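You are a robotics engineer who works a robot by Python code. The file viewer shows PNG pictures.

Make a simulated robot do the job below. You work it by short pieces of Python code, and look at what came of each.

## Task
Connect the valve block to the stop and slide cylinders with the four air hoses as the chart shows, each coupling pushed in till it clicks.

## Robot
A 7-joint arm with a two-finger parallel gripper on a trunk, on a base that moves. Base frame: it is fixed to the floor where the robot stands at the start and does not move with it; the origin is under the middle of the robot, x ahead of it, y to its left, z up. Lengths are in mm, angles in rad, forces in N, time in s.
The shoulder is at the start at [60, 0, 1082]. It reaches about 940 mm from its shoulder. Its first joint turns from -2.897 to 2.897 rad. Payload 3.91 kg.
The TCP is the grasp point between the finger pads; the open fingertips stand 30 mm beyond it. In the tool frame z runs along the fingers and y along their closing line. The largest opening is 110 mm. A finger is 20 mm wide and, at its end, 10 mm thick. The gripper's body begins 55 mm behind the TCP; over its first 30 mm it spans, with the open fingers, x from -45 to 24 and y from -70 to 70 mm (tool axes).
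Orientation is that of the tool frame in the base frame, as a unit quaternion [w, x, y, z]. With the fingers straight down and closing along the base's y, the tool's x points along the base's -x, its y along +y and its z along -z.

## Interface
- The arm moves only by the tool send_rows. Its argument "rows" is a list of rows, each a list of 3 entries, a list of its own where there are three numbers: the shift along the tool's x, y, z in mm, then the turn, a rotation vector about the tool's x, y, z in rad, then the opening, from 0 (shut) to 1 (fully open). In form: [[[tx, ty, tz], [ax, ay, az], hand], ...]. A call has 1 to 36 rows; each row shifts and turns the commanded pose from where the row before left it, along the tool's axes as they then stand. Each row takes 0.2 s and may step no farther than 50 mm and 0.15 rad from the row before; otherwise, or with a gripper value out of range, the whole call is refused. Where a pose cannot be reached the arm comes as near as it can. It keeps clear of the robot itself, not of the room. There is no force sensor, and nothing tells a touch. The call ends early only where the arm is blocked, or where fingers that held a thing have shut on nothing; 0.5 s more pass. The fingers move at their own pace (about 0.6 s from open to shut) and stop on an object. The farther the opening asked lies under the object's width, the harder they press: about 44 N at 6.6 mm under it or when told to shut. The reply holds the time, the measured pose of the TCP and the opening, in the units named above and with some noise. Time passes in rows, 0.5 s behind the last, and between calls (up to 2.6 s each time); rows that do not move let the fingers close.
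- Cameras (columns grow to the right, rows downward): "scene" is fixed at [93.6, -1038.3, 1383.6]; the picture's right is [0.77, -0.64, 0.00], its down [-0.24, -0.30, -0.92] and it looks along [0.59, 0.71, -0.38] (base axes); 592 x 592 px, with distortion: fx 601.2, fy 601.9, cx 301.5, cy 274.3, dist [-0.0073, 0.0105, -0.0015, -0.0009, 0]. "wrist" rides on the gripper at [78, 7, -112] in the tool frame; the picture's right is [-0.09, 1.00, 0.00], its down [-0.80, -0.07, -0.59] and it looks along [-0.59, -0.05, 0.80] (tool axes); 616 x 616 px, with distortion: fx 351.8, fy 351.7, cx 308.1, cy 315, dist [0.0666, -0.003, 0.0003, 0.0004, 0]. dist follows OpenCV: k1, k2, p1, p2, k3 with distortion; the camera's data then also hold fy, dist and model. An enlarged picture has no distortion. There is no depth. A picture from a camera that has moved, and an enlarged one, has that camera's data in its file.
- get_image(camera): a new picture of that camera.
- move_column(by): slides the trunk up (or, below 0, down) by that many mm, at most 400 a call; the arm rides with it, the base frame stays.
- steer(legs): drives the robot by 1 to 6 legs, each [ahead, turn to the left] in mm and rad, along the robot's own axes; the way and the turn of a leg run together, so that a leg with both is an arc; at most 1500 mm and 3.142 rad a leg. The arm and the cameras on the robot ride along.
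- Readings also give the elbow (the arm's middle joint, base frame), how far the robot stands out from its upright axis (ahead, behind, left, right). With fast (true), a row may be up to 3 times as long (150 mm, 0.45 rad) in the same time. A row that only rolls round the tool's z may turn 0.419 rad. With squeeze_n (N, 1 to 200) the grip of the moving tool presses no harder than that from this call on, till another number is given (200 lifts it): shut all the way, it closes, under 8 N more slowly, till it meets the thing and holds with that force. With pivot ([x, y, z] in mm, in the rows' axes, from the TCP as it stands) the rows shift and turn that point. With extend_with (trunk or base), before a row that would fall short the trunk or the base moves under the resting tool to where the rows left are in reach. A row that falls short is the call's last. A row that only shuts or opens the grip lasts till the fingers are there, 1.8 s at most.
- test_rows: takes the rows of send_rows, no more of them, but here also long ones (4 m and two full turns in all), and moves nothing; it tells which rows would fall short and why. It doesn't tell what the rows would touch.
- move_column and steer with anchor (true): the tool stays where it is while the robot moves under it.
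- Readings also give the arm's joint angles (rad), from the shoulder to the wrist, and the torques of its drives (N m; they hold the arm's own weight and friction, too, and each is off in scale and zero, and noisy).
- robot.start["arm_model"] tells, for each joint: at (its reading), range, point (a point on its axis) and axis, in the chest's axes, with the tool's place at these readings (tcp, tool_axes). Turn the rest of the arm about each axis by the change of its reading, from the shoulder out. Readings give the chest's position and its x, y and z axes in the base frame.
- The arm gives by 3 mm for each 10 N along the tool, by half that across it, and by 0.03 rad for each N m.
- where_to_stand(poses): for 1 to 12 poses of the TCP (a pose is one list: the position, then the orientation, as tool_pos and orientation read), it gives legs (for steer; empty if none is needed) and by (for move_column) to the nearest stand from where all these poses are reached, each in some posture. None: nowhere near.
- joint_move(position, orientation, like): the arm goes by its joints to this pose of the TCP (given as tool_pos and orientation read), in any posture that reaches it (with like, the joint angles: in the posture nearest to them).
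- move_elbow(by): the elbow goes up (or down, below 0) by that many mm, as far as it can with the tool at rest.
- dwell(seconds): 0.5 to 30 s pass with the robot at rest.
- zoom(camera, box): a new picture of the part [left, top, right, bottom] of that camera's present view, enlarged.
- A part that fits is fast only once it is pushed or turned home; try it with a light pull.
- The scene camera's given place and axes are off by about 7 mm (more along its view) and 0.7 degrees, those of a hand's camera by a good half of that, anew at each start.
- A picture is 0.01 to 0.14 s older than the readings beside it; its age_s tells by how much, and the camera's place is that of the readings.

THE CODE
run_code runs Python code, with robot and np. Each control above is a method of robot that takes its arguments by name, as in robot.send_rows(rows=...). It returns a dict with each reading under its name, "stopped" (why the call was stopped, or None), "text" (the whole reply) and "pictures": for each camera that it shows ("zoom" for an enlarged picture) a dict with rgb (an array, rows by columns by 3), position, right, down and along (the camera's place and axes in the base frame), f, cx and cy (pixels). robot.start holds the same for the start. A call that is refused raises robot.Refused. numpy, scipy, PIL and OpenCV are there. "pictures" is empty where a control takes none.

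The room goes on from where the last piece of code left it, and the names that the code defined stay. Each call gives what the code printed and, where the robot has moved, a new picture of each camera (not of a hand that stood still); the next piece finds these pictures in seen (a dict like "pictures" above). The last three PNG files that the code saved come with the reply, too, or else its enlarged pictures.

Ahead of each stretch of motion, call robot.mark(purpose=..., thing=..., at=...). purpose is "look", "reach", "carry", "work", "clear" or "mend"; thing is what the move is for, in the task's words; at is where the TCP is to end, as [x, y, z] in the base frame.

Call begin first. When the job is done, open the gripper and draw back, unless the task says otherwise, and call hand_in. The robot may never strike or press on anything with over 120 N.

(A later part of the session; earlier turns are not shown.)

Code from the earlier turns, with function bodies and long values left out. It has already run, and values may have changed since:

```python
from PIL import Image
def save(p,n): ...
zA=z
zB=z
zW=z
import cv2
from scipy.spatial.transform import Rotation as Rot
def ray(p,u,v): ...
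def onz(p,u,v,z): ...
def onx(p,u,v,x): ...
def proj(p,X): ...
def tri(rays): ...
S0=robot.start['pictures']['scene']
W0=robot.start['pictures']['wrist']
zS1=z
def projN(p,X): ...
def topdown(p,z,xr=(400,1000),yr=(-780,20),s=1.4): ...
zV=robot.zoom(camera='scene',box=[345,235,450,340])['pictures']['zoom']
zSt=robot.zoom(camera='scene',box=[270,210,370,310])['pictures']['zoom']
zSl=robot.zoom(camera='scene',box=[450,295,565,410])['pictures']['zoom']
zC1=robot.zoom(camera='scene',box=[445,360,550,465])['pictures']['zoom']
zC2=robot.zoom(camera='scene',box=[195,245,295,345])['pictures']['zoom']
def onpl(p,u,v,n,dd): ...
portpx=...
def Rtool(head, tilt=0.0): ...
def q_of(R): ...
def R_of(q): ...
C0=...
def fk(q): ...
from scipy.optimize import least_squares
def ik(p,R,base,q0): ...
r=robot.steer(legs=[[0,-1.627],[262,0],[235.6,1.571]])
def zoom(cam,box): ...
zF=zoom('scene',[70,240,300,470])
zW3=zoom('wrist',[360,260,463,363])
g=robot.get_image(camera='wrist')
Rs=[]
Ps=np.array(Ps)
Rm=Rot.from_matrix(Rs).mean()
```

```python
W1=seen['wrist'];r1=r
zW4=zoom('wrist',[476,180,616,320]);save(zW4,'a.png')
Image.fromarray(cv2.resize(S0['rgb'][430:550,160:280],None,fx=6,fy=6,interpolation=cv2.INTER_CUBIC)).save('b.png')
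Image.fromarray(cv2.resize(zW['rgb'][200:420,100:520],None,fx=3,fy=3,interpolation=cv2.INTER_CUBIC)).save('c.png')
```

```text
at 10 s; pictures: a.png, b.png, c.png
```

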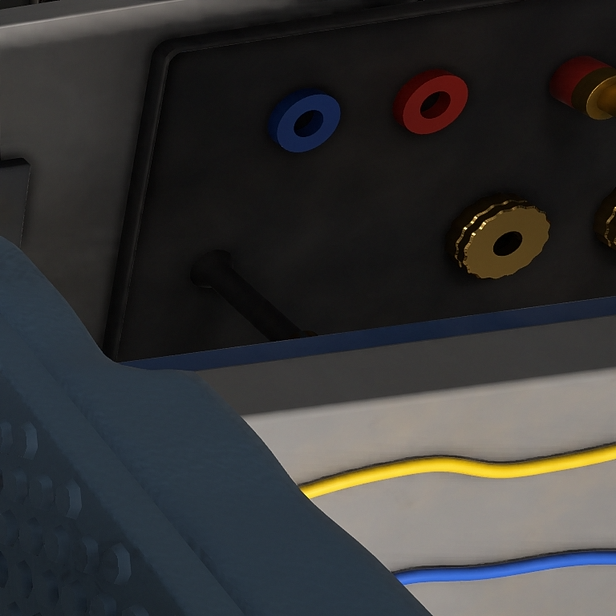

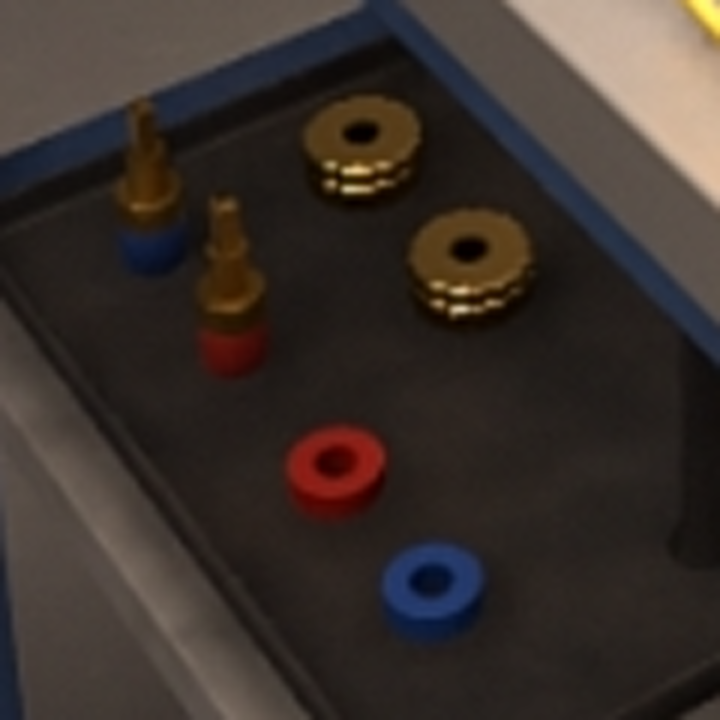

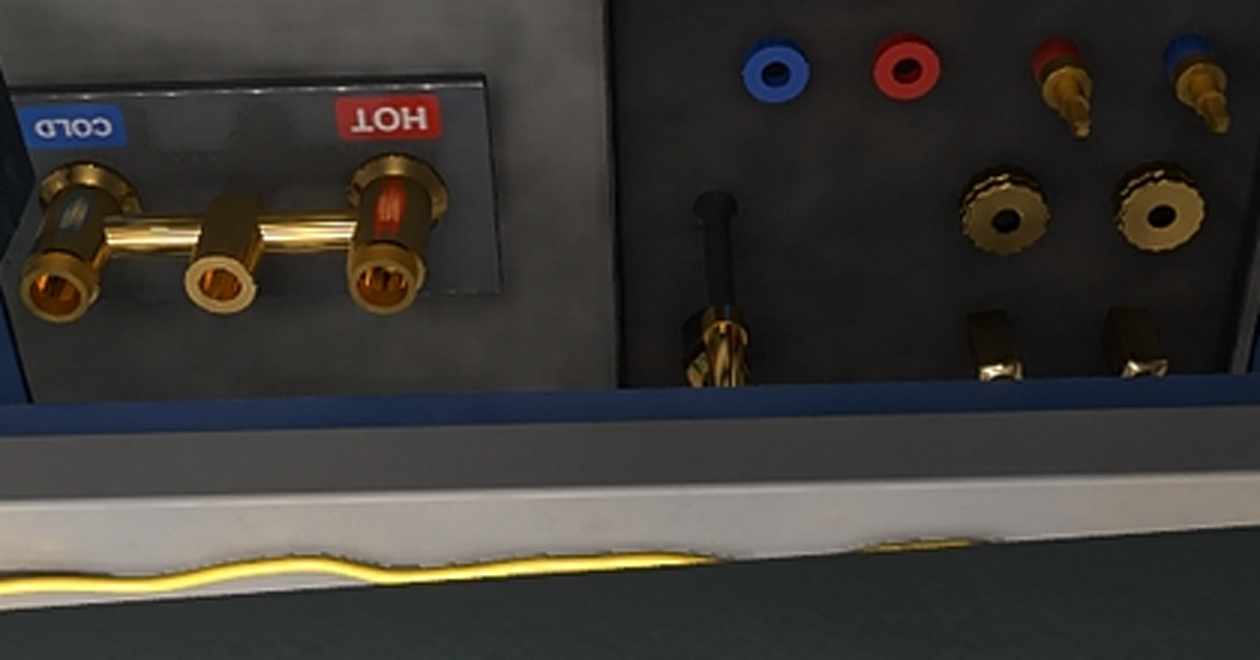

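```python
def camR(p):
    M=np.stack([p['right'],p['down'],p['along']],1);U,_,Vt=np.linalg.svd(M);return U@Vt
def adj(p,d):
    R=camR(p);q=dict(p);q['position']=np.array(p['position'],float)+R@d[:3];R2=R@Rot.from_rotvec(d[3:]).as_matrix()
    q['right'],q['down'],q['along']=R2.T;return q
s6=lambda u,v:(160+(u+.5)/6-.5,430+(v+.5)/6-.5)
w3=lambda u,v:(100+(u+.5)/3-.5,200+(v+.5)/3-.5)
OBS=[ # point, view id, picture, uv, sigma px
('rb','S',S0,s6(432,581),.5),('rr','S',S0,s6(336,462),.5),('k1','S',S0,s6(469,249),.5),('k2','S',S0,s6(361,133),.5),
('rb','w0',zW,w3(776,74),.5),('rr','w0',zW,w3(907,70),.5),('k1','w0',zW,w3(1006,221),.5),('k2','w0',zW,w3(1161,216),.5),
('rb','w1',zW4,(308,123),1),('rr','w1',zW4,(435,105),1),('k1','w1',zW4,(508,243),1),
('hot','S',zS1,(52,339),1.5),('hot','w0',zW,w3(384,284),.7),('cold','w0',zW,w3(54,293),.7),('cold','w1',zW3,(227,58),1.5),('mid','w0',zW,w3(220,284),.7),
('cor','S',zS1,(273,333),3),('cor','w1',zW3,(82,214),2),('tB1R','S',zB,(522,368),2),('tB1R','w1',zW3,(277,438),1.5),('tY1R','S',zB,(213,349),2),('tY1R','w1',zW3,(441,278),1.5)]
for k,v in portpx.items(): OBS.append((k,'S',v[0],v[1:],1.))
for i,v in enumerate([(zSt,136,340),(zSt,376,462),(zV,53,360),(zV,464,572),(zSl,35,292),(zSl,428,494)]): OBS.append(('f%d'%i,'S',v[0],v[1:],3.))
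OBS.append(('corL','S',zA,(6,201),3))
PN=list(portpx)
def BA(OBS,extra=None,verbose=True,init=None):
    names=sorted({o[0] for o in OBS});views=sorted({o[1] for o in OBS}-{'S'})
    X0=[]
    for n in names:
        oo=[o for o in OBS if o[0]==n]
        if init and n in init: X0.append(init[n])
        elif len({o[1] for o in oo})>1: X0.append(tri([ray(o[2],*o[3]) for o in oo])[0])
        else: X0.append(onz(oo[0][2],*oo[0][3],905 if n in PN else 855))
    X0=np.array(X0);nv=len(views)
    def un(x): return x[:6],x[6:12],x[12:16],dict(zip(views,x[16:16+6*nv].reshape(-1,6))),dict(zip(names,x[16+6*nv:].reshape(-1,3)))
    def f(x):
        ds,dw,(zt,zp,yaw,df),dv,X=un(x);n=np.array([np.cos(yaw),np.sin(yaw),0])
        res=[]
        for nm,v,p,uv,s in OBS:
            q=adj(p,ds if v=='S' else dw+dv[v]);res.append((projN(q,X[nm])-uv)/s)
        res+=[ds/np.array([4,4,7,.008,.008,.008]),dw/np.array([2.5,2.5,3.5,.005,.005,.005])]
        for v in views: res.append(dv[v]/np.array([SP]*3+[SR]*3))
        for nm in names:
            if nm in PN: res.append([(X[nm][2]-zp)/.05,(X[nm]@n-df)/.05])
            if nm[0]=='f': res.append([(X[nm][2]-zt)/.7,(X[nm]@n-df)/.7])
            if nm[:3]=='cor': res.append([(X[nm][2]-zt+.7)/.7])
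            if nm[0]=='t': res.append([(X[nm][2]-zt-8)/.7])
        res.append((np.array([X[k] for k in names])-X0).ravel()/2000)
        if extra: res.append(extra(X))
        return np.concatenate(res)
    x0=np.r_[np.zeros(12),855,905,-.058,915,np.zeros(6*nv),X0.ravel()]
    s=least_squares(f,x0,x_scale='jac');sd=np.sqrt(np.diag(np.linalg.inv(s.jac.T@s.jac)))
    out=un(s.x)
    if verbose:
        print('cost',2*s.cost,'dof',len(s.fun)-len(x0)-X0.size);print('scene',out[0],sd[:6]);print('wrist',out[1][:3],out[1][3:]*1e3,sd[6:9],sd[9:12]*1e3);print('zt zp yaw df',out[2],sd[12:16])
        rr=s.fun[:2*len(OBS)].reshape(-1,2)
        for o,e in zip(OBS,rr):
            if np.abs(e).max()>2: print('  out',o[0],o[1],e*o[4])
    return out
SP,SR=.7,.002
ds,dw,G,dv,X=BA(OBS)
for k in PN+['cor','corL','tB1R','tY1R']: print(k,X[k])
print([np.linalg.norm(X[a]-X[b]) for a,b in zip(PN,PN[1:])]);print(dv)
CP=[('Y1R',zB,[(213,349),(165,312),(90,243),(72,221)]),('B1R',zB,[(522,368),(475,331),(392,263),(367,240)]),('B2R',zC1,[(545,257),(490,240),(396,203),(365,195)]),('Y2R',zC1,[(226,385),(170,367),(73,328),(42,317)]),('B2L',zC2,[(130,300),(160,308),(218,327),(238,332)]),('Y2L',zC2,[(320,225),(347,233),(402,251),(421,256)]),('Y1L',zA,[(66,191),(72,198),(88,212),(97,219)]),('B1L',zA,[(166,195),(174,201),(191,216),(200,223)])]
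for n,p,pts in CP:
    Q=np.array([onz(adj(p,ds),*uv,G[0]+8) for uv in pts]);d=Q[0]-Q[3]
    C0[n]=(*((Q[1]+Q[2])/2)[:2],np.degrees(np.arctan2(d[1],d[0])))
    print(n,np.array(C0[n]),np.linalg.norm(np.diff(Q,axis=0),axis=1))
```

```text
cost 5.749536091307196 dof 27
scene [ 1.981 -2.616  5.863  0.004 -0.004 -0.002] [3.356 2.976 5.288 0.004 0.004 0.005]
wrist [-0.613 -1.315 -0.301] [ 1.1   -2.111  1.844] [2.442 2.208 3.213] [4.333 4.38  3.433]
zt zp yaw df [869.202 918.821  -0.059 906.917] [ 5.665  5.233  0.008 11.298]
StA [905.576 -49.464 918.821]
StB [ 900.219 -140.459  918.821]
V1 [ 892.892 -264.918  918.82 ]
V2 [ 890.046 -313.278  918.821]
V3 [ 887.163 -362.281  918.823]
V4 [ 884.31  -410.74   918.822]
SlA [ 876.965 -535.478  918.819]
SlB [ 871.596 -626.722  918.821]
cor [ 461.335 -697.923  868.424]
corL [506.67   67.456 868.502]
tB1R [ 540.109 -654.397  877.238]
tY1R [ 495.139 -610.224  877.243]
[np.float64(91.15172367777748), np.float64(124.67486208325195), np.float64(48.444274092056745), np.float64(49.087734467118665), np.float64(48.54267563932217), np.float64(124.953982453899), np.float64(91.40181319691054)]
{'w0': array([ 0.024,  0.003,  0.011,  0.   ,  0.   , -0.001]), 'w1': array([-0.072, -0.106, -0.024,  0.   , -0.001,  0.001])}
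Y1R [ 495.896 -582.342  -93.677] [14.597 26.434  8.058]
B1R [ 541.483 -627.662  -93.622] [13.75 25.87  8.69]
B2R [ 827.894 -665.207  -76.573] [13.779 25.368  7.946]
Y2R [ 717.358 -644.841  -75.206] [13.727 25.524  8.099]
B2L [684.29  -87.082 107.297] [12.98  26.553  8.237]
Y2L [770.952 -74.555 104.297] [12.638 26.314  8.281]
Y1L [532.047  14.996  86.507] [12.062 24.918 12.538]
B1L [577.628 -28.91   86.512] [11.026 25.873 12.157]
at 10 s; pictures: none, as the robot has not moved
```

```python
robot.mark(purpose='reach',thing='blue air hose',at=[328,-746,1213])
r=robot.steer(legs=[[80,0.075]]);print(r['text']);last=r
```

```text
time_s: 11.3
tool_pos: [327.2, -743.1, 1212.6]
orientation: [0.0, 0.026, 1.0, 0.0]
gripper_width: 110.1
joint angles: [0.161, -0.351, -0.831, 2.009, -0.262, 1.381, -0.909]
joint torques: [-0.07, 0.29, 2.36, -7.08, 0.01, 0.0, 0.0]
elbow: [135.9, -453.4, 1448.8]
trunk travel left (down, up): [-527.0, 83.0]
robot x, y, heading: [186.0, -447.8, -0.049]
stands out: [255.0, 250.0, 258.0, 363.0]
chest position: [184.9, -442.1, 1082.4]
chest axes: [[0.9988, -0.0496, 0.0], [0.0496, 0.9988, 0.0], [0.0, 0.0, 1.0]]
at 11 s; pictures: scene, wrist
```

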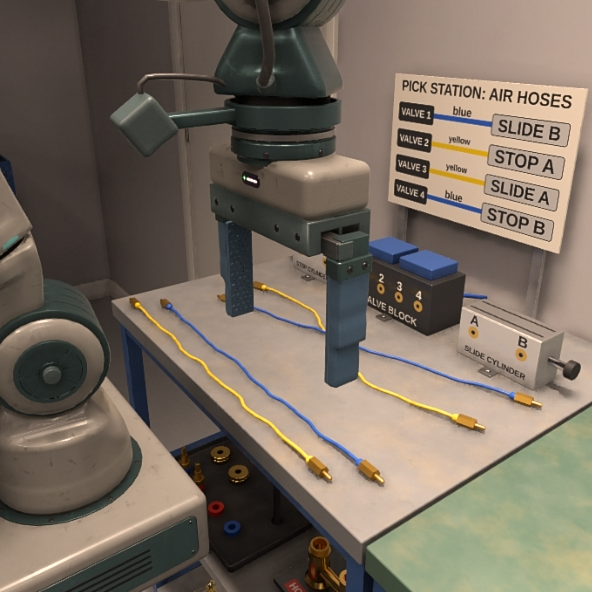

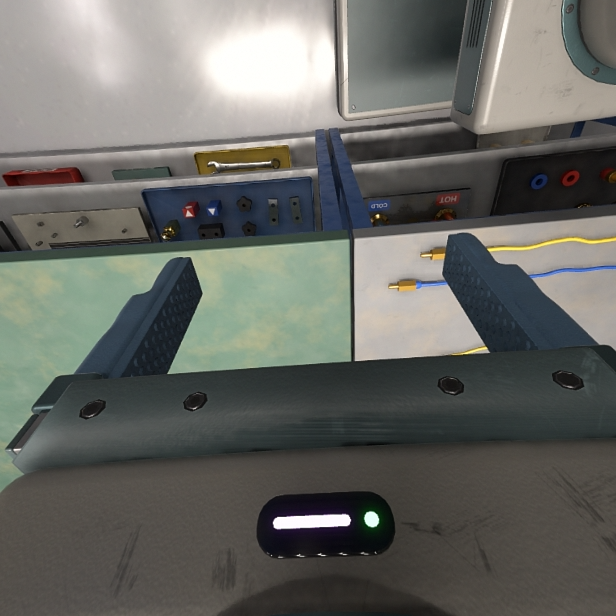

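```python
from scipy.spatial.transform import Slerp
zW5=zoom('wrist',[340,210,443,313])
class St: pass
st=St();st.p=np.array(last['tool_pos'],float);st.R=R_of(last['orientation']);st.g=1.0;st.log=[]
def plan(wps,v=45.,w=.135,blend=40.,ease=True,start=None):
    """wps: list of (pos,R or None,opening mm or None). Rounded polyline -> list of poses."""
    p0,R0,g0=start or (st.p,st.R,st.g)
    P=[p0];RR=[R0];Gs=[g0]
    for p,R,g in wps:
        P.append(np.array(p,float));RR.append(RR[-1] if R is None else R);Gs.append(Gs[-1] if g is None else g/110.)
    P=np.array(P);ro=Rot.from_matrix(RR)
    seg=[max(np.linalg.norm(P[i+1]-P[i])/v,(ro[i].inv()*ro[i+1]).magnitude()/w,1e-3) for i in range(len(P)-1)]
    T=np.r_[0,np.cumsum(seg)];sl=Slerp(T,ro)
    def lin(t): return np.array([np.interp(t,T,P[:,k]) for k in range(3)])
    def pos(t):
        for i in range(1,len(P)-1):
            b=min(blend/v,seg[i-1]/2,seg[i]/2)
            if abs(t-T[i])<b:
                u=(t-T[i]+b)/(2*b);return (1-u)**2*lin(T[i]-b)+2*u*(1-u)*P[i]+u*u*lin(T[i]+b)
        return lin(t)
    n=max(1,int(np.ceil(T[-1]-1e-6)))
    while True:
        wt=np.ones(n)
        if ease and n>=3:
            wt[0]=.5;wt[-1]=.35
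            if n>=5: wt[-2]=.75
        if T[-1]/wt.sum()<=1.0+1e-6: break
        n+=1
    ts=np.minimum(np.cumsum(wt)/wt.sum()*T[-1],T[-1])
    return [(pos(t),sl(t).as_matrix(),float(np.interp(t,T,Gs))) for t in ts]
def torows(poses):
    p,R=st.p,st.R;rows=[]
    for p2,R2,g in poses:
        rows.append([[float(a) for a in R.T@(p2-p)],[float(a) for a in Rot.from_matrix(R.T@R2).as_rotvec()],float(g)]);p,R=p2,R2
    return rows
def run(poses,quiet=False,**kw):
    global last
    r=robot.send_rows(rows=torows(poses),**kw);last=r
    st.p,st.R,st.g=poses[-1]
    mp,mR=np.array(r['tool_pos']),R_of(r['orientation'])
    st.log.append((st.p.copy(),st.R.copy(),{k:v for k,v in r.items() if k!='pictures'}))
    extra=[(k,r[k]) for k in r if k not in robot.start]
    print('t',r['time_s'],'n',len(poses),'stopped',r['stopped'],extra,'pos',mp,'err',mp-st.p,'rot mrad',Rot.from_matrix(mR@st.R.T).as_rotvec()*1e3,'grip',r['gripper_width'])
    if not quiet: print('  q',r['joint angles'],'tau',r['joint torques'],'chest',r['chest position'],'elbow',r['elbow'])
    return r
def wpic(): return robot.get_image(camera='wrist')['pictures']['wrist']
ps=plan([([755,-668,1045],Rtool(-35,0),30)])
print(robot.test_rows(rows=torows(ps))['text'])
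robot.mark(purpose='reach',thing='blue air hose, right coupling',at=[828,-665,901])
r=run(ps);print(r['pictures'].keys())
```

```text
every row is in reach
t 14.3 n 12 stopped None [("joints allow a turn about the tool's z of", [3.491, -3.84])] pos [ 753.  -668.4 1047.8] err [-2.  -0.4  2.8] rot mrad [5.016 2.611 5.93 ] grip 29.9
  q [-0.016, 0.609, -0.562, 1.52, 0.349, 1.117, -0.065] tau [0.36, -17.79, -2.54, -6.89, 0.12, -0.1, -0.04] chest [184.8, -442.0, 1082.2] elbow [487.6, -472.8, 1375.6]
dict_keys([])
at 14 s; pictures: scene, wrist, 038_zoom.png
```

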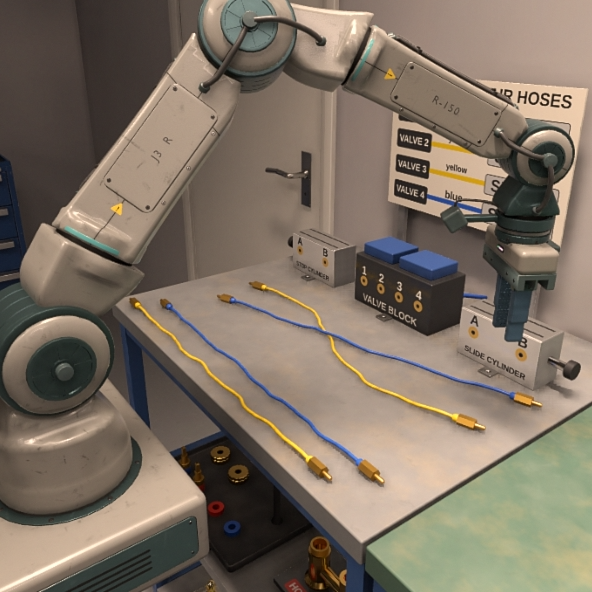

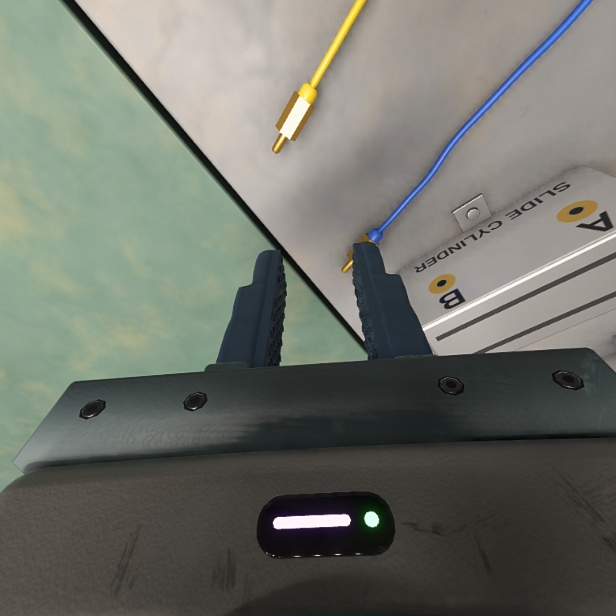

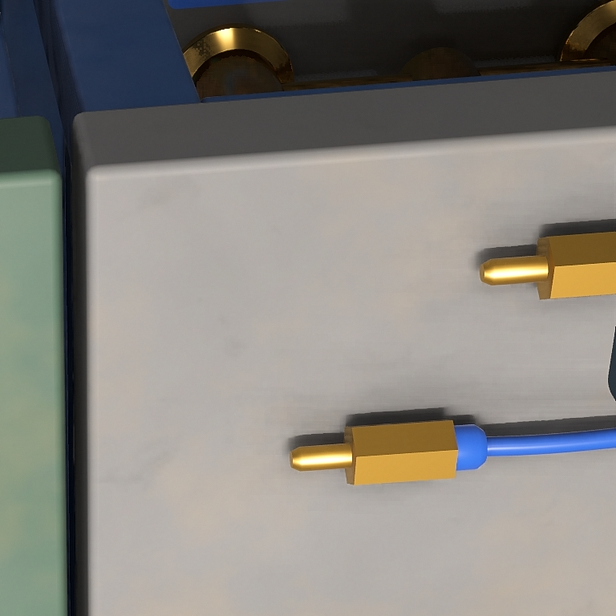

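```python
W2=seen['wrist'];r2=last
print(W2['position'], np.array(last['tool_pos'])+R_of(last['orientation'])@[78,7,-112])
def zat(cam,uv,h):
    n=616 if cam=='wrist' else 592
    u=min(max(uv[0],h),n-h);v=min(max(uv[1],h),n-h)
    return zoom(cam,[u-h,v-h,u+h,v+h])
z2A=zat('wrist',(577,211),52);z2B=zat('wrist',(442,284),52);z2Y=zat('wrist',(294,118),52);z2C=zat('wrist',(365,250),52)
Image.fromarray(np.vstack([np.hstack([z2A['rgb'],z2B['rgb']]),np.hstack([z2Y['rgb'],z2C['rgb']])])).save('a.png')
print(z2A['position'],z2C['position'])
for p,rr in((W0,robot.start),(W1,r1),(W2,r2)):
    R=R_of(rr['orientation']);print(R.T@(p['position']-rr['tool_pos']),Rot.from_matrix(R.T@camR(p)).as_rotvec()*1e3)
```

```text
[ 693.3 -616.2 1158.2] [ 693.118 -618.845 1160.207]
[ 693.3 -616.2 1158.2] [ 693.3 -616.2 1158.2]
[  78.5      8.722 -110.783] [-480.249 -527.811 1597.707]
[  79.33     8.245 -110.9  ] [-480.516 -529.148 1596.15 ]
[  79.344    9.274 -109.98 ] [-483.692 -527.564 1596.579]
at 14 s; pictures: a.png
```

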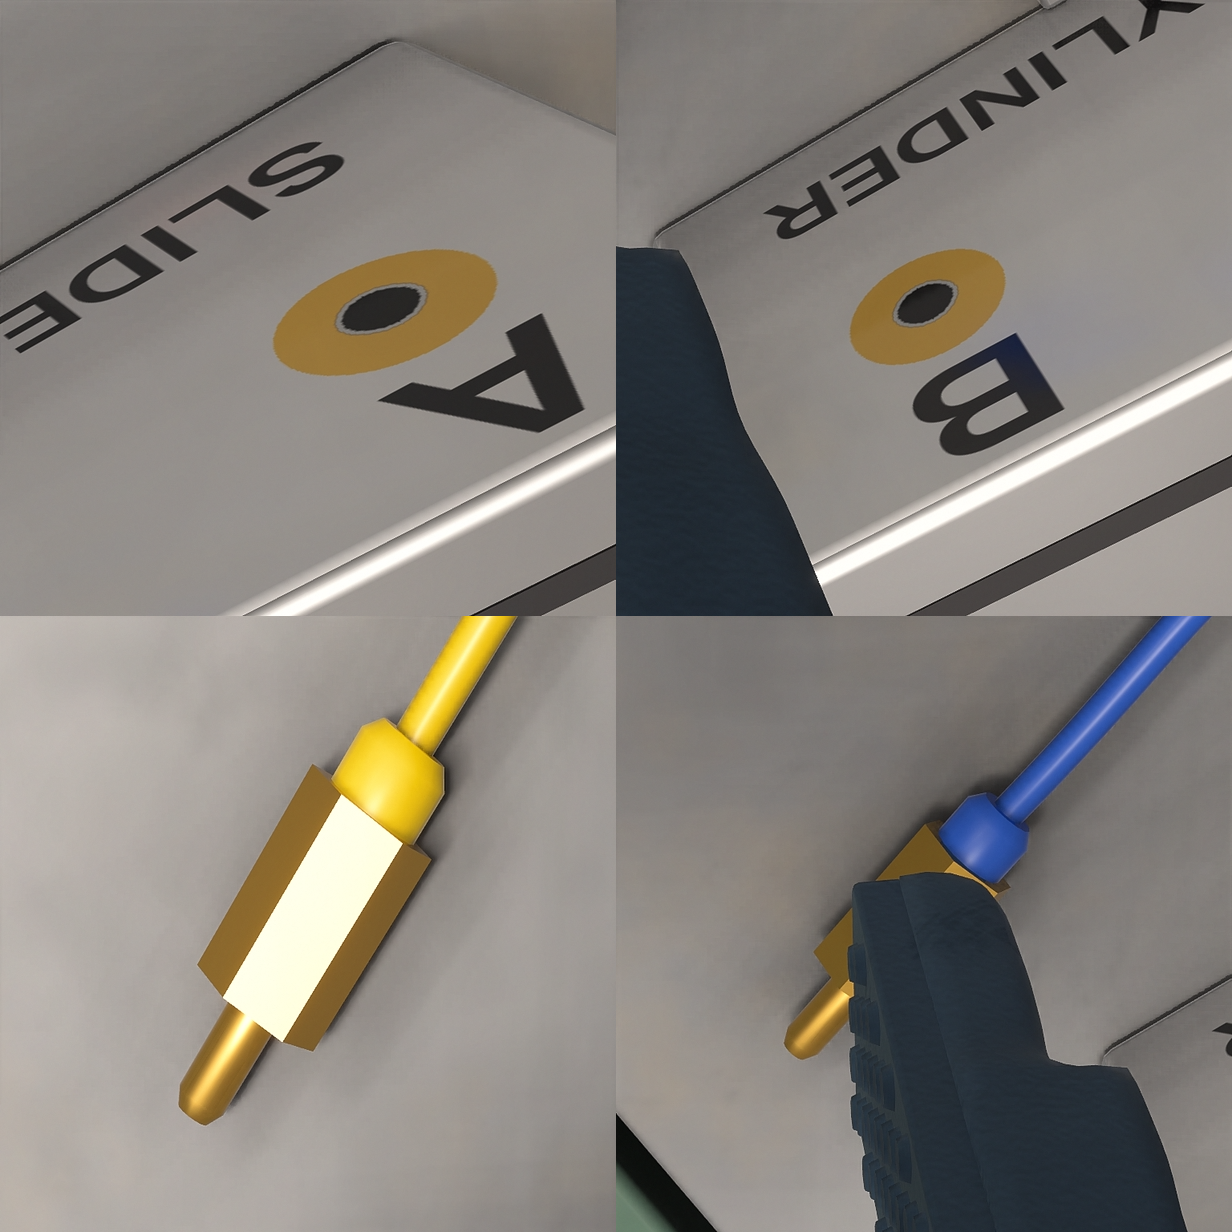

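```python
from scipy.ndimage import map_coordinates,gaussian_filter
def goldness(rgb):
    a=rgb.astype(float);return a[...,0]-a[...,2]
def ringfit(p,uv,nrm,dd,rad=11.,show=None):
    """fit the ring's outer edge on the plane; returns centre px, centre 3D, radius, rms, n"""
    e1=np.cross([0,0,1.],nrm);e2=np.array([0,0,1.]);c=onpl(p,*uv,nrm,dd);g=gaussian_filter(goldness(p['rgb']),.8)
    for span in (3.,1.5):
        pts=[]
        for a in np.linspace(0,2*np.pi,120,endpoint=False):
            rs=np.linspace(rad-span,rad+span,121);d=np.cos(a)*e1+np.sin(a)*e2
            q=projN(p,c+rs[:,None]*d)
            if q.min()<1 or q.max()>g.shape[0]-2: continue
            s=map_coordinates(g,[q[:,1],q[:,0]],order=1);hi_,lo_=np.median(s[:15]),np.median(s[-15:])
            if hi_-lo_<30: continue
            m=(hi_+lo_)/2;k=np.argmax(s<m)
            if k==0: continue
            rr=rs[k-1]+(rs[k]-rs[k-1])*(s[k-1]-m)/(s[k-1]-s[k]);pts.append([rr*np.cos(a),rr*np.sin(a)])
        pts=np.array(pts)
        s=least_squares(lambda x:np.linalg.norm(pts-x[:2],axis=1)-x[2],[0,0,rad],loss='cauchy',f_scale=.08)
        c=c+s.x[0]*e1+s.x[1]*e2;rad=s.x[2]
    return projN(p,c),c,rad,np.median(np.abs(s.fun)),len(pts)
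nF=np.array([np.cos(G[2]),np.sin(G[2]),0])
OBS=[o for o in OBS if o[0] not in PN]
for k,v in portpx.items():
    f=ringfit(adj(v[0],ds),v[1:],nF,G[3]);print(k,v[1:],f);OBS.append((k,'S',v[0],tuple(f[0]),.7))
for k,p,uv in(('SlA',z2A,(381,308)),('SlB',z2B,(309,303))):
    f=ringfit(adj(p,dw),uv,nF,G[3]);print(k,f);OBS.append((k,'w2',p,tuple(f[0]),.8))
OBS+=[('f4','w2',z2A,(393,41),4),('f5','w2',z2B,(37,236),4),('tY2R','w2',z2Y,(194,500),2),('tY2R','S',zC1,(226,385),2),('tB2R','w2',z2C,(181,431),3),('tB2R','S',zC1,(545,257),2),
('cor','w1b',zW5,(92,173),2),('tB1R','w1b',zW5,(292,459),1.5),('tY1R','w1b',zW5,(483,272),1.5)]
SP,SR=.3,.001
ds,dw,G,dv,X=BA(OBS)
for k in PN+['cor','corL','tB2R','tY2R']: print(k,X[k])
print(np.array([np.linalg.norm(X[a]-X[b]) for a,b in zip(PN,PN[1:])]));print(dv)
Image.fromarray(cv2.resize(zC1['rgb'][270:430,20:250],None,fx=5,fy=5,interpolation=cv2.INTER_CUBIC)).save('a.png')
```

```text
StA (177, 239) (array([177.374, 238.518]), array([905.561, -49.713, 919.099]), np.float64(10.25967641397929), np.float64(0.022986843895495213), 120)
StB (325, 309) (array([325.705, 308.667]), array([ 900.195, -140.868,  919.085]), np.float64(10.23410716848846), np.float64(0.03908880937434667), 120)
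V1 (105.5, 257) (array([106.129, 256.631]), array([ 892.876, -265.205,  919.009]), np.float64(10.24945122697918), np.float64(0.025006321834776024), 120)
V2 (200, 301.5) (array([200.866, 301.435]), array([ 890.021, -313.7  ,  919.003]), np.float64(10.291633009659328), np.float64(0.023917405561888927), 120)
V3 (302, 349.5) (array([301.926, 349.245]), array([ 887.162, -362.28 ,  918.991]), np.float64(10.294716598076151), np.float64(0.027143398891069204), 120)
V4 (409.5, 400.5) (array([409.806, 400.298]), array([ 884.301, -410.875,  918.974]), np.float64(10.29150399244322), np.float64(0.023408943392542625), 120)
SlA (119, 192.5) (array([119.424, 191.915]), array([ 876.961, -535.577,  918.981]), np.float64(10.281231523047003), np.float64(0.012181505916997182), 120)
SlB (364, 308) (array([364.382, 307.81 ]), array([ 871.589, -626.839,  918.954]), np.float64(10.246535670229616), np.float64(0.042707919103495584), 120)
SlA (array([381.233, 311.746]), array([ 877.061, -533.865,  917.168]), np.float64(10.65923905239711), np.float64(0.021021546458839246), 120)
SlB (array([309.452, 305.725]), array([ 871.517, -628.05 ,  917.173]), np.float64(10.60122518934218), np.float64(0.04237933594567789), 120)
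cost 21.39362511555845 dof 45
scene [-1.014 -4.505  4.939  0.004 -0.005 -0.002] [2.218 2.614 3.342 0.002 0.002 0.002]
wrist [-0.864 -2.827 -0.762] [ 1.244 -0.607  1.122] [2.121 2.014 2.873] [2.813 2.361 2.148]
zt zp yaw df [873.464 923.627  -0.059 900.248] [3.31  3.189 0.003 3.436]
StA [898.788 -51.26  923.627]
StB [ 893.457 -142.109  923.627]
V1 [ 886.183 -266.028  923.626]
V2 [ 883.348 -314.339  923.626]
V3 [ 880.508 -362.731  923.626]
V4 [ 877.667 -411.136  923.626]
SlA [ 870.394 -535.054  923.623]
SlB [ 865.028 -626.441  923.633]
cor [ 457.799 -696.568  872.46 ]
corL [501.821  65.825 872.764]
tB2R [ 829.376 -688.901  881.009]
tY2R [ 719.583 -669.329  881.54 ]
[ 91.006 124.133  48.394  48.476  48.489 124.131  91.544]
{'w0': array([-0.013,  0.044,  0.007, -0.   , -0.   , -0.   ]), 'w1': array([ 0.062,  0.161, -0.073, -0.001,  0.001,  0.001]), 'w1b': array([-0.109, -0.187, -0.002,  0.001, -0.001, -0.   ]), 'w2': array([ 0.048, -0.058,  0.063,  0.   , -0.   ,  0.   ])}
at 14 s; pictures: a.png
```

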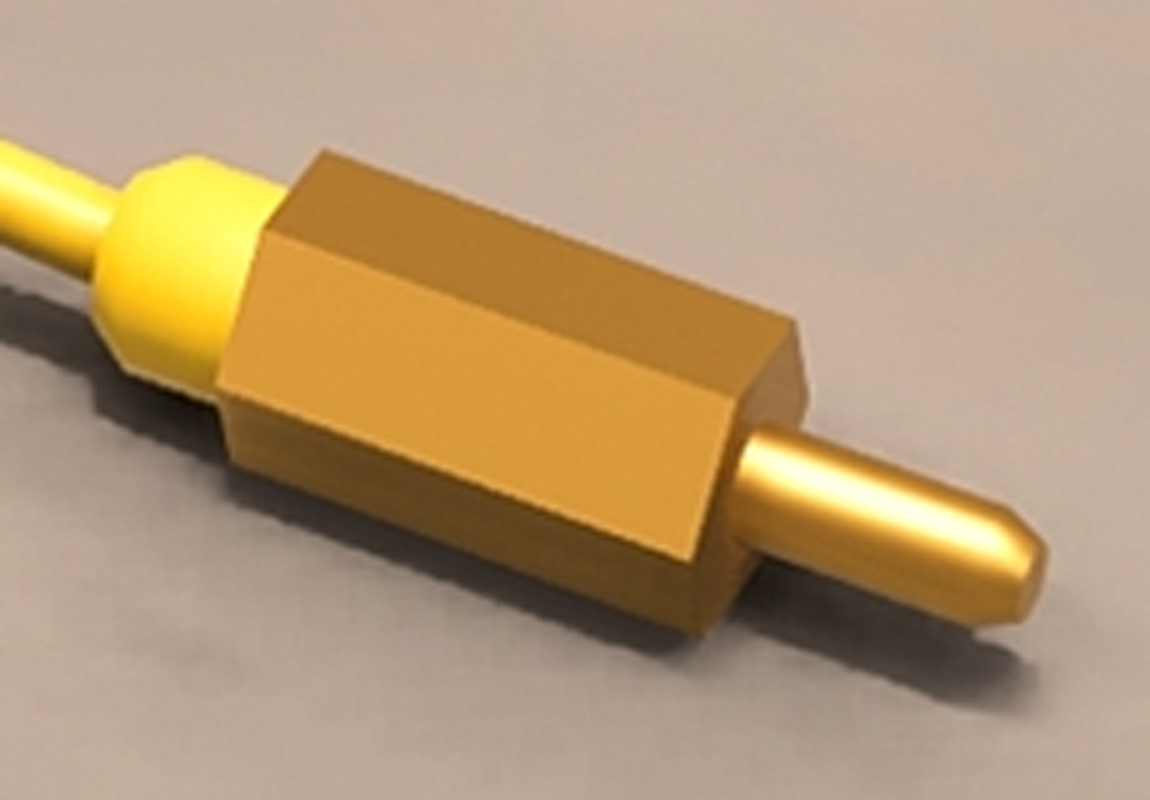

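```python
def Rc(head,pitch=0,roll=0): return Rot.from_euler('ZYX',[head,-pitch,roll],degrees=True).as_matrix()
def mpt(key,L,Rr,PL):
    if key=='tip': return np.array([L/2+PL,0,0])
    a=np.radians(60*int(key[1]));return np.array([L/2 if key[0]=='F' else -L/2,Rr*np.cos(a),Rr*np.sin(a)])
s5=lambda u,v:(20+(u+.5)/5-.5,270+(v+.5)/5-.5)
oS={k:s5(*v) for k,v in {'R1':(326,149),'R2':(268,229),'R3':(218,388),'R4':(232,460),'F1':(795,322),'F2':(733,402),'F3':(692,562),'F4':(700,640),'F0':(809,396),'tip':(1033,580)}.items()}
oW={'R3':(314,149),'R2':(342,179),'R1':(402,226),'R0':(432,242),'F3':(198,349),'F2':(223,381),'F1':(284,426),'F0':(313,435)}
def f(x):
    R=Rc(*x[3:6]);res=[]
    for p,o,off in((adj(zC1,ds),oS,x[9:11]),(adj(z2Y,dw+dv['w2']),oW,0)):
        for k,uv in o.items(): res.append(projN(p,x[:3]+R@mpt(k,*x[6:9]))-uv+off)
    return np.r_[np.concatenate(res),x[9:11]/5]
s=least_squares(f,[712,-643,881,-75,0,0,26,8.7,14,0,0]);print(s.x,np.abs(s.fun).max())
zFi=zoom('wrist',[230,220,410,400]);save(zFi,'a.png')
Image.fromarray(np.hstack([cv2.resize(W1['rgb'][240:390,70:220],None,fx=5,fy=5,interpolation=cv2.INTER_CUBIC),cv2.resize(W1['rgb'][220:370,420:570],None,fx=5,fy=5,interpolation=cv2.INTER_CUBIC)])).save('b.png')
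zFs=zoom('scene',[465,255,565,355]);save(zFs,'c.png')
```

```text
[ 712.384 -643.847  882.492  -74.497   -0.327    0.202   24.197    8.011   14.045    0.284    3.944] 1.3010105764250284
at 14 s; pictures: a.png, b.png, c.png
```

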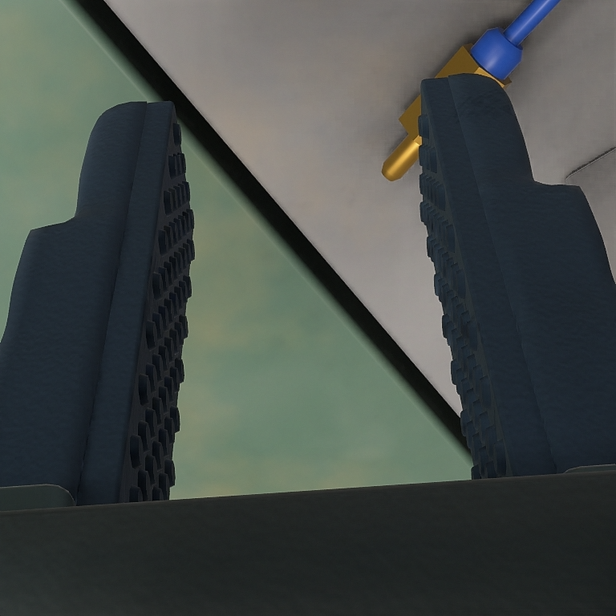

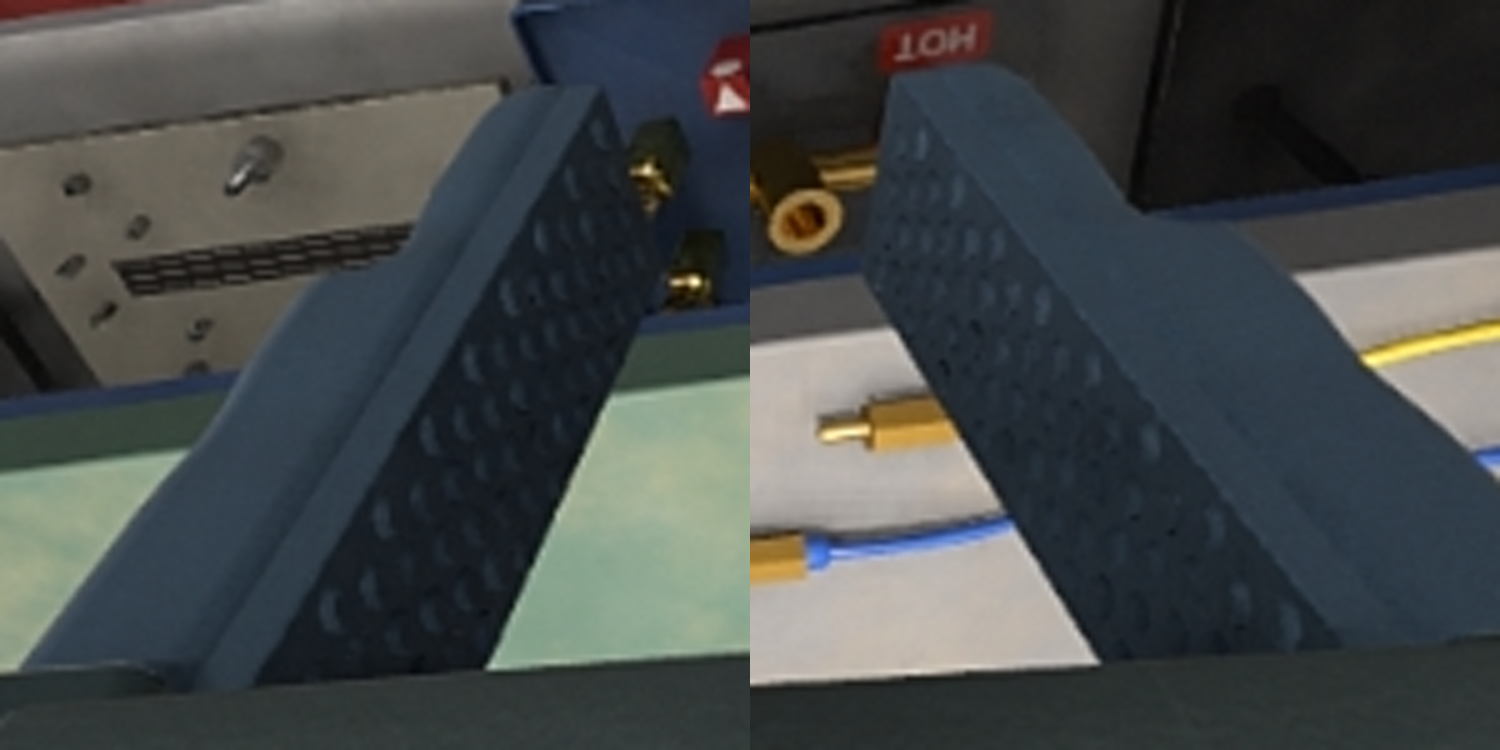

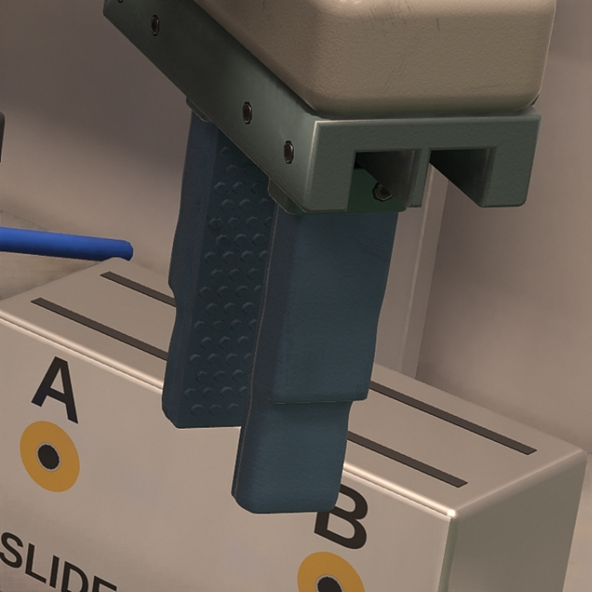

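```python
Rtc=Rot.from_rotvec(np.array([-481.5,-528.2,1596.8])/1e3).as_matrix();print(Rtc.T)
ptc=np.array([78.,7,-112])
def intool(p):
    q=dict(p);q['position']=ptc.copy();q['right'],q['down'],q['along']=Rtc.T;return q
def toolfrom(p):
    R=camR(p)@Rtc.T;return p['position']-R@ptc,R
for name,obs in(('rear',[(zFi,(174,101),-15),(zFi,(421,80),15),(W1,(190.2,257.2),-55),(W1,(448.6,234),55)]),('front',[(zFi,(192,260),-15),(zFi,(428,243),15),(W1,(202.6,293.6),-55),(W1,(442.2,273.6),55)])):
  for d in (np.zeros(6),dw):
    s=least_squares(lambda x:np.concatenate([(projN(adj(intool(p),d),x[:3]+[0,y+np.sign(y)*x[3],0])-uv)*351/p['f'] for p,uv,y in obs]),[10,0,30,0]);print(name,s.x,np.abs(s.fun).max())
tp,tR=toolfrom(W2);print(tp,Rot.from_matrix(tR@st.R.T).as_rotvec()*1e3)
for pt in ([10,15,30],[10,-25,30],[-10,-25,30],[24,-70,-55],[-24,-70,-55]): print(pt,projN(adj(zFs,ds),tp+tR@pt))
```

```text
[[-0.089  0.996  0.001]
 [-0.8   -0.07  -0.595]
 [-0.593 -0.054  0.803]]
rear [10.797  4.519 28.51   0.664] 1.0573326203570663
rear [13.761  3.847 29.663  0.664] 0.8898333002420117
front [-11.09    4.564  28.849   1.245] 5.794177735927796
front [-8.123  3.865 30.026  1.245] 5.646909396721741
[ 753.412 -665.639 1045.864] [5.729 0.825 6.528]
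[10, 15, 30] [197.334 426.968]
[10, -25, 30] [268.571 512.798]
[-10, -25, 30] [358.077 509.436]
[24, -70, -55] [352.328 243.682]
[-24, -70, -55] [589.267 236.227]
at 14 s; pictures: none, as the robot has not moved
```

```python
VIEW={'w0':W0,'w1':W1,'w1b':zW5,'w2':W2}
TW=[(zFi,(174,101),[9.8,-15.65,29.8],2),(zFi,(421,80),[9.8,15.65,29.8],2),(W1,(190.2,257.2),[9.8,-55.65,29.8],.8),(W1,(448.6,234),[9.8,55.65,29.8],.8),(W1,(202.6,293.6),[-9.8,-55.65,29.3],1.5),(W1,(442.2,273.6),[-9.8,55.65,29.3],1.5)]
TS=[(zFs,'w2',(178,428),[9.6,15.65,29.8],2.5),(zF,'w1',(108,307),[9.6,55.65,29.8],2.5),(zF,'w1',(184,291),[-9.6,55.65,29.8],2.5)]
HEX=[('Y2R','S',zC1,oS),('Y2R','w2',z2Y,oW)]
HX0={'Y2R':[712,-644,882,-74.5,0,0]}
ML,MR,MP=24.,8.,14.
def BA(OBS,verbose=True):
    names=sorted({o[0] for o in OBS});views=sorted(VIEW);hn=sorted({h[0] for h in HEX})
    X0=np.array([X[n] for n in names]);nv=len(views);nh=len(hn)
    def un(x): return x[:6],x[6:12],x[12:17],dict(zip(views,x[17:17+6*nv].reshape(-1,6))),dict(zip(names,x[17+6*nv+6*nh:].reshape(-1,3))),dict(zip(hn,x[17+6*nv:17+6*nv+6*nh].reshape(-1,6)))
    def f(x):
        ds,dw,(zt,zp,yaw,df,hc),dv,X,H=un(x);n=np.array([np.cos(yaw),np.sin(yaw),0])
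        res=[]
        for nm,v,p,uv,s in OBS: res.append((projN(adj(p,ds if v=='S' else dw+dv[v]),X[nm])-uv)/s)
        for p,uv,pt,s in TW: res.append((projN(adj(intool(p),dw),pt)-uv)/s)
        for p,v,uv,pt,s in TS:
            tp,tR=toolfrom(adj(VIEW[v],dv[v]));res.append((projN(adj(p,ds),tp+tR@pt)-uv)/s)
        for nm,v,p,o in HEX:
            h=H[nm];M=np.array([mpt(k,ML,MR,MP) for k in o])@Rc(*h[3:]).T+h[:3]
            res.append(((projN(adj(p,ds if v=='S' else dw+dv[v]),M)-np.array(list(o.values())))/1.2).ravel())
        for nm in hn: res.append([(H[nm][2]-zt-hc)/.2,H[nm][4]/.7])
        res+=[[(hc-7.2)/.5],ds/np.array([5,5,8,.008,.008,.008]),dw/np.array([3.5,3.5,4.5,.005,.005,.005])]
        for v in views: res.append(dv[v]/np.array([SP]*3+[SR]*3)/(2 if v in('w0','w1') else 1))
        for nm in names:
            if nm in PN: res.append([(X[nm][2]-zp)/.05,(X[nm]@n-df)/.05])
            if nm[0]=='f': res.append([(X[nm][2]-zt)/.7,(X[nm]@n-df)/.7])
            if nm[:3]=='cor': res.append([(X[nm][2]-zt+.7)/.7])
            if nm[0]=='t': res.append([(X[nm][2]-zt-hc)/.5])
        return np.concatenate(res)
    x0=np.r_[ds,dw,G[:4],7,np.zeros(6*nv),np.ravel([HX0[k] for k in hn]),X0.ravel()]
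    s=least_squares(f,x0,x_scale='jac',max_nfev=15);sd=np.sqrt(np.diag(np.linalg.pinv(s.jac.T@s.jac,rcond=1e-18)))
    out=un(s.x)
    if verbose:
        print('cost',2*s.cost,'dof',len(s.fun)-len(x0));print('scene',out[0][:3],out[0][3:]*1e3,sd[:3]);print('wrist',out[1][:3],out[1][3:]*1e3,sd[6:9],sd[9:12]*1e3);print('zt zp yaw df hc',out[2],sd[12:17])
        rr=s.fun[:2*(len(OBS)+len(TW)+len(TS))].reshape(-1,2)
        for o,e in zip(OBS,rr):
            if np.abs(e).max()>2: print('  out',o[0],o[1],e*o[4])
        print('tool res',np.round(rr[len(OBS):].ravel(),1))
        for v in views: print('  ',v,out[3][v][:3],out[3][v][3:]*1e3)
    return out
SP,SR=.4,.0015
ds,dw,G,dv,X,H=BA(OBS);print(H)
for k in PN: print(k,X[k])
for n,p,pts in CP:
    Q=np.array([onz(adj(p,ds),*uv,G[0]+G[4]) for uv in pts]);d=Q[0]-Q[3]
    C0[n]=(*(Q[0]-26*d/np.linalg.norm(d))[:2],np.degrees(np.arctan2(d[1],d[0])))
    print(n,np.array(C0[n]))
nF=np.array([np.cos(G[2]),np.sin(G[2]),0])
print('tops',onpl(adj(zV,ds),490,285,nF,G[3]),onpl(adj(zSl,ds),470,243,nF,G[3]),onpl(adj(zV,ds),490,197,nF,G[3]+10),X['f5'])
```

```text
cost 32.686063425912046 dof 95
scene [ 2.55  -3.774  8.19 ] [ 5.07  -2.108 -2.584] [1.328 1.164 1.551]
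wrist [-4.21   0.619  1.435] [ 1.093 -1.968  3.692] [0.446 0.366 0.473] [2.087 2.411 2.193]
zt zp yaw df hc [877.669 927.172  -0.061 900.657   7.016] [0.863 0.818 0.004 2.313 0.404]
tool res [ 0.1 -0.3 -0.4 -0.3  0.6 -0.6 -0.4  0.6  0.   0.6 -0.   1.3 -0.3 -0.7  0.4  0.9 -0.6 -0.8]
   w0 [0.019 0.212 0.026] [-2.621  0.294 -1.758]
   w1 [ 0.178  0.507 -0.215] [-1.305  1.871  1.285]
   w1b [-0.074 -0.167 -0.019] [ 1.169 -0.47  -0.262]
   w2 [ 0.009 -0.051  0.055] [ 0.104 -0.144  0.257]
{'Y2R': array([ 713.258, -648.851,  884.657,  -74.668,   -0.19 ,    0.178])}
StA [898.527 -62.343 927.171]
StB [ 893.033 -152.349  927.172]
V1 [ 885.538 -275.112  927.171]
V2 [ 882.617 -322.97   927.171]
V3 [ 879.691 -370.908  927.172]
V4 [ 876.764 -418.858  927.172]
SlA [ 869.259 -541.799  927.173]
SlB [ 863.749 -631.976  927.173]
Y1R [ 495.27  -588.409  -93.749]
B1R [ 539.639 -632.023  -93.695]
B2R [ 822.501 -668.779  -76.609]
Y2R [ 713.657 -648.564  -75.242]
B2L [681.204 -97.652 107.273]
Y2L [767.298 -85.453 104.266]
Y1L [531.283   1.071  86.435]
B1L [575.495 -42.66   86.439]
tops [ 875.045 -447.006  976.687] [ 861.983 -660.99   961.888] [ 885.742 -435.907  999.344] [ 862.465 -660.614  877.83 ]
at 14 s; pictures: none, as the robot has not moved
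```

```python
tp,tR=toolfrom(adj(W2,dv['w2']))
zb=zoom('wrist',[0,340,130,470]);save(zb,'a.png')
for a,b in [((305,213),(71,382)),((289,152),(92,409)),((247,112),(195,401)),((155,25),(451,385))]:
    P,e=tri([ray(adj(zFs,ds),*a),ray(adj(W2,dw+dv['w2']),*b)]);print(tR.T@(P-tp),e[0])
for uv in[(305,213),(527,206),(540,115),(366,400),(405,211)]:
    print([tR.T@(onpl(adj(zFs,ds),*uv,tR[:,1],tR[:,1]@tp+y)-tp) for y in(-62,-30)])
```

```text
[ 22.57  -55.31  -55.238] 0.25843433418309675
[ 23.247 -45.776 -64.219] 0.0959360488583825
[ 23.368 -25.04  -64.289] 0.07304778209065943
[ 23.307  25.178 -64.114] 0.09403839504382747
[array([ 26.079, -62.   , -58.148]), array([ 10.174, -30.   , -43.364])]
[array([-19.09, -62.  , -58.21]), array([-37.367, -30.   , -43.43 ])]
[array([-18.35 , -62.   , -77.625]), array([-36.589, -30.   , -63.864])]
[array([  7.249, -62.   , -16.428]), array([ -9.645, -30.   ,   0.546])]
[array([  5.752, -62.   , -57.926]), array([-11.222, -30.   , -43.131])]
at 14 s; pictures: a.png
```

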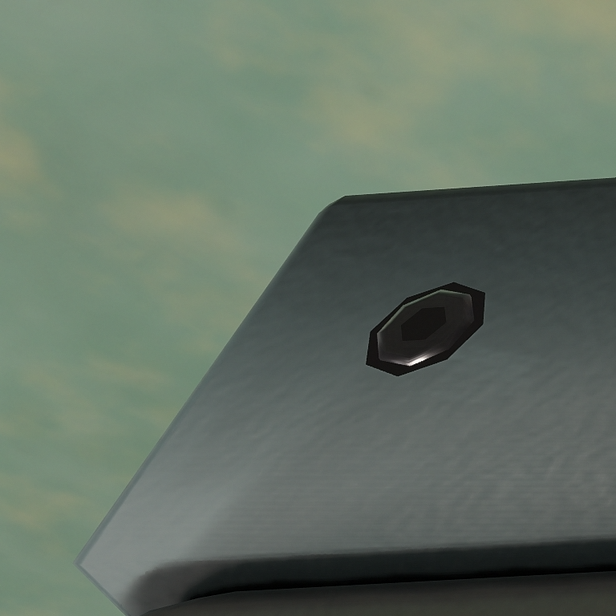

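```python
ZT=G[0]
def sense():
    p=wpic();tp,tR=toolfrom(p);return p,tp,tR
def sync(tp,tR):
    st.off=tp-st.p;st.dR=tR@st.R.T
    print('actual',tp,'off',st.off,'dR',Rot.from_matrix(st.dR).as_rotvec()*1e3)
def cmd(p,R,g=None): return (np.array(p)-st.off,st.dR.T@R,g)
sync(*toolfrom(W2))
def grasp_pose(c,head,tilt,roll=0.,back=3.,gap=1.3,op=26):
    R=Rot.from_rotvec(Rc(head)[:,0]*np.radians(roll)).as_matrix()@Rtool(head,tilt)
    h=gap+10*np.sin(np.radians(abs(tilt)))+(op/2+8)*np.sin(np.radians(abs(roll)))
    a=np.array([c[0],c[1],ZT+7])-back*Rc(head)[:,0]   # point of the coupling's axis on the finger's centre line
    over=(7-h)/-R[2,2]
    return a-(30-over)*R[:,2],R
gp,gR=grasp_pose(C0['B2R'],-76.3,0,3.);print(gp,gR)
r=run(plan([cmd(gp-gR[:,2]*70,gR,26),cmd(gp-gR[:,2]*35,gR,26)],v=35))
W3,tp,tR=sense();sync(tp,tR)
z3C=zat('wrist',projN(adj(W3,dw),[822.5,-671,ZT+7]),70);z3B=zat('wrist',projN(adj(W3,dw),X['SlB']),60)
Image.fromarray(np.hstack([z3C['rgb'],z3B['rgb']])).save('a.png')
```

```text
actual [ 753.412 -665.639 1045.864] off [-1.588  2.361  0.864] dR [5.729 0.825 6.528]
[ 820.499 -666.179  910.027] [[-0.237  0.97   0.051]
 [ 0.972  0.237  0.012]
 [ 0.     0.052 -0.999]]
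t 16.5 n 8 stopped None [("joints allow a turn about the tool's z of", [2.618, -4.538])] pos [ 819.9 -667.8  942.8] err [-0.407  1.174 -1.315] rot mrad [3.804 0.263 5.55 ] grip 27.2
  q [-0.03, 0.887, -0.606, 1.381, 0.586, 1.009, 0.583] tau [-0.28, -21.96, -4.16, -5.82, 0.02, -0.17, -0.04] chest [184.9, -441.9, 1082.2] elbow [560.1, -474.9, 1299.7]
actual [ 818.428 -667.774  943.065] off [-1.879  1.201 -1.05 ] dR [4.879 0.065 4.774]
at 17 s; pictures: scene, wrist, a.png
```

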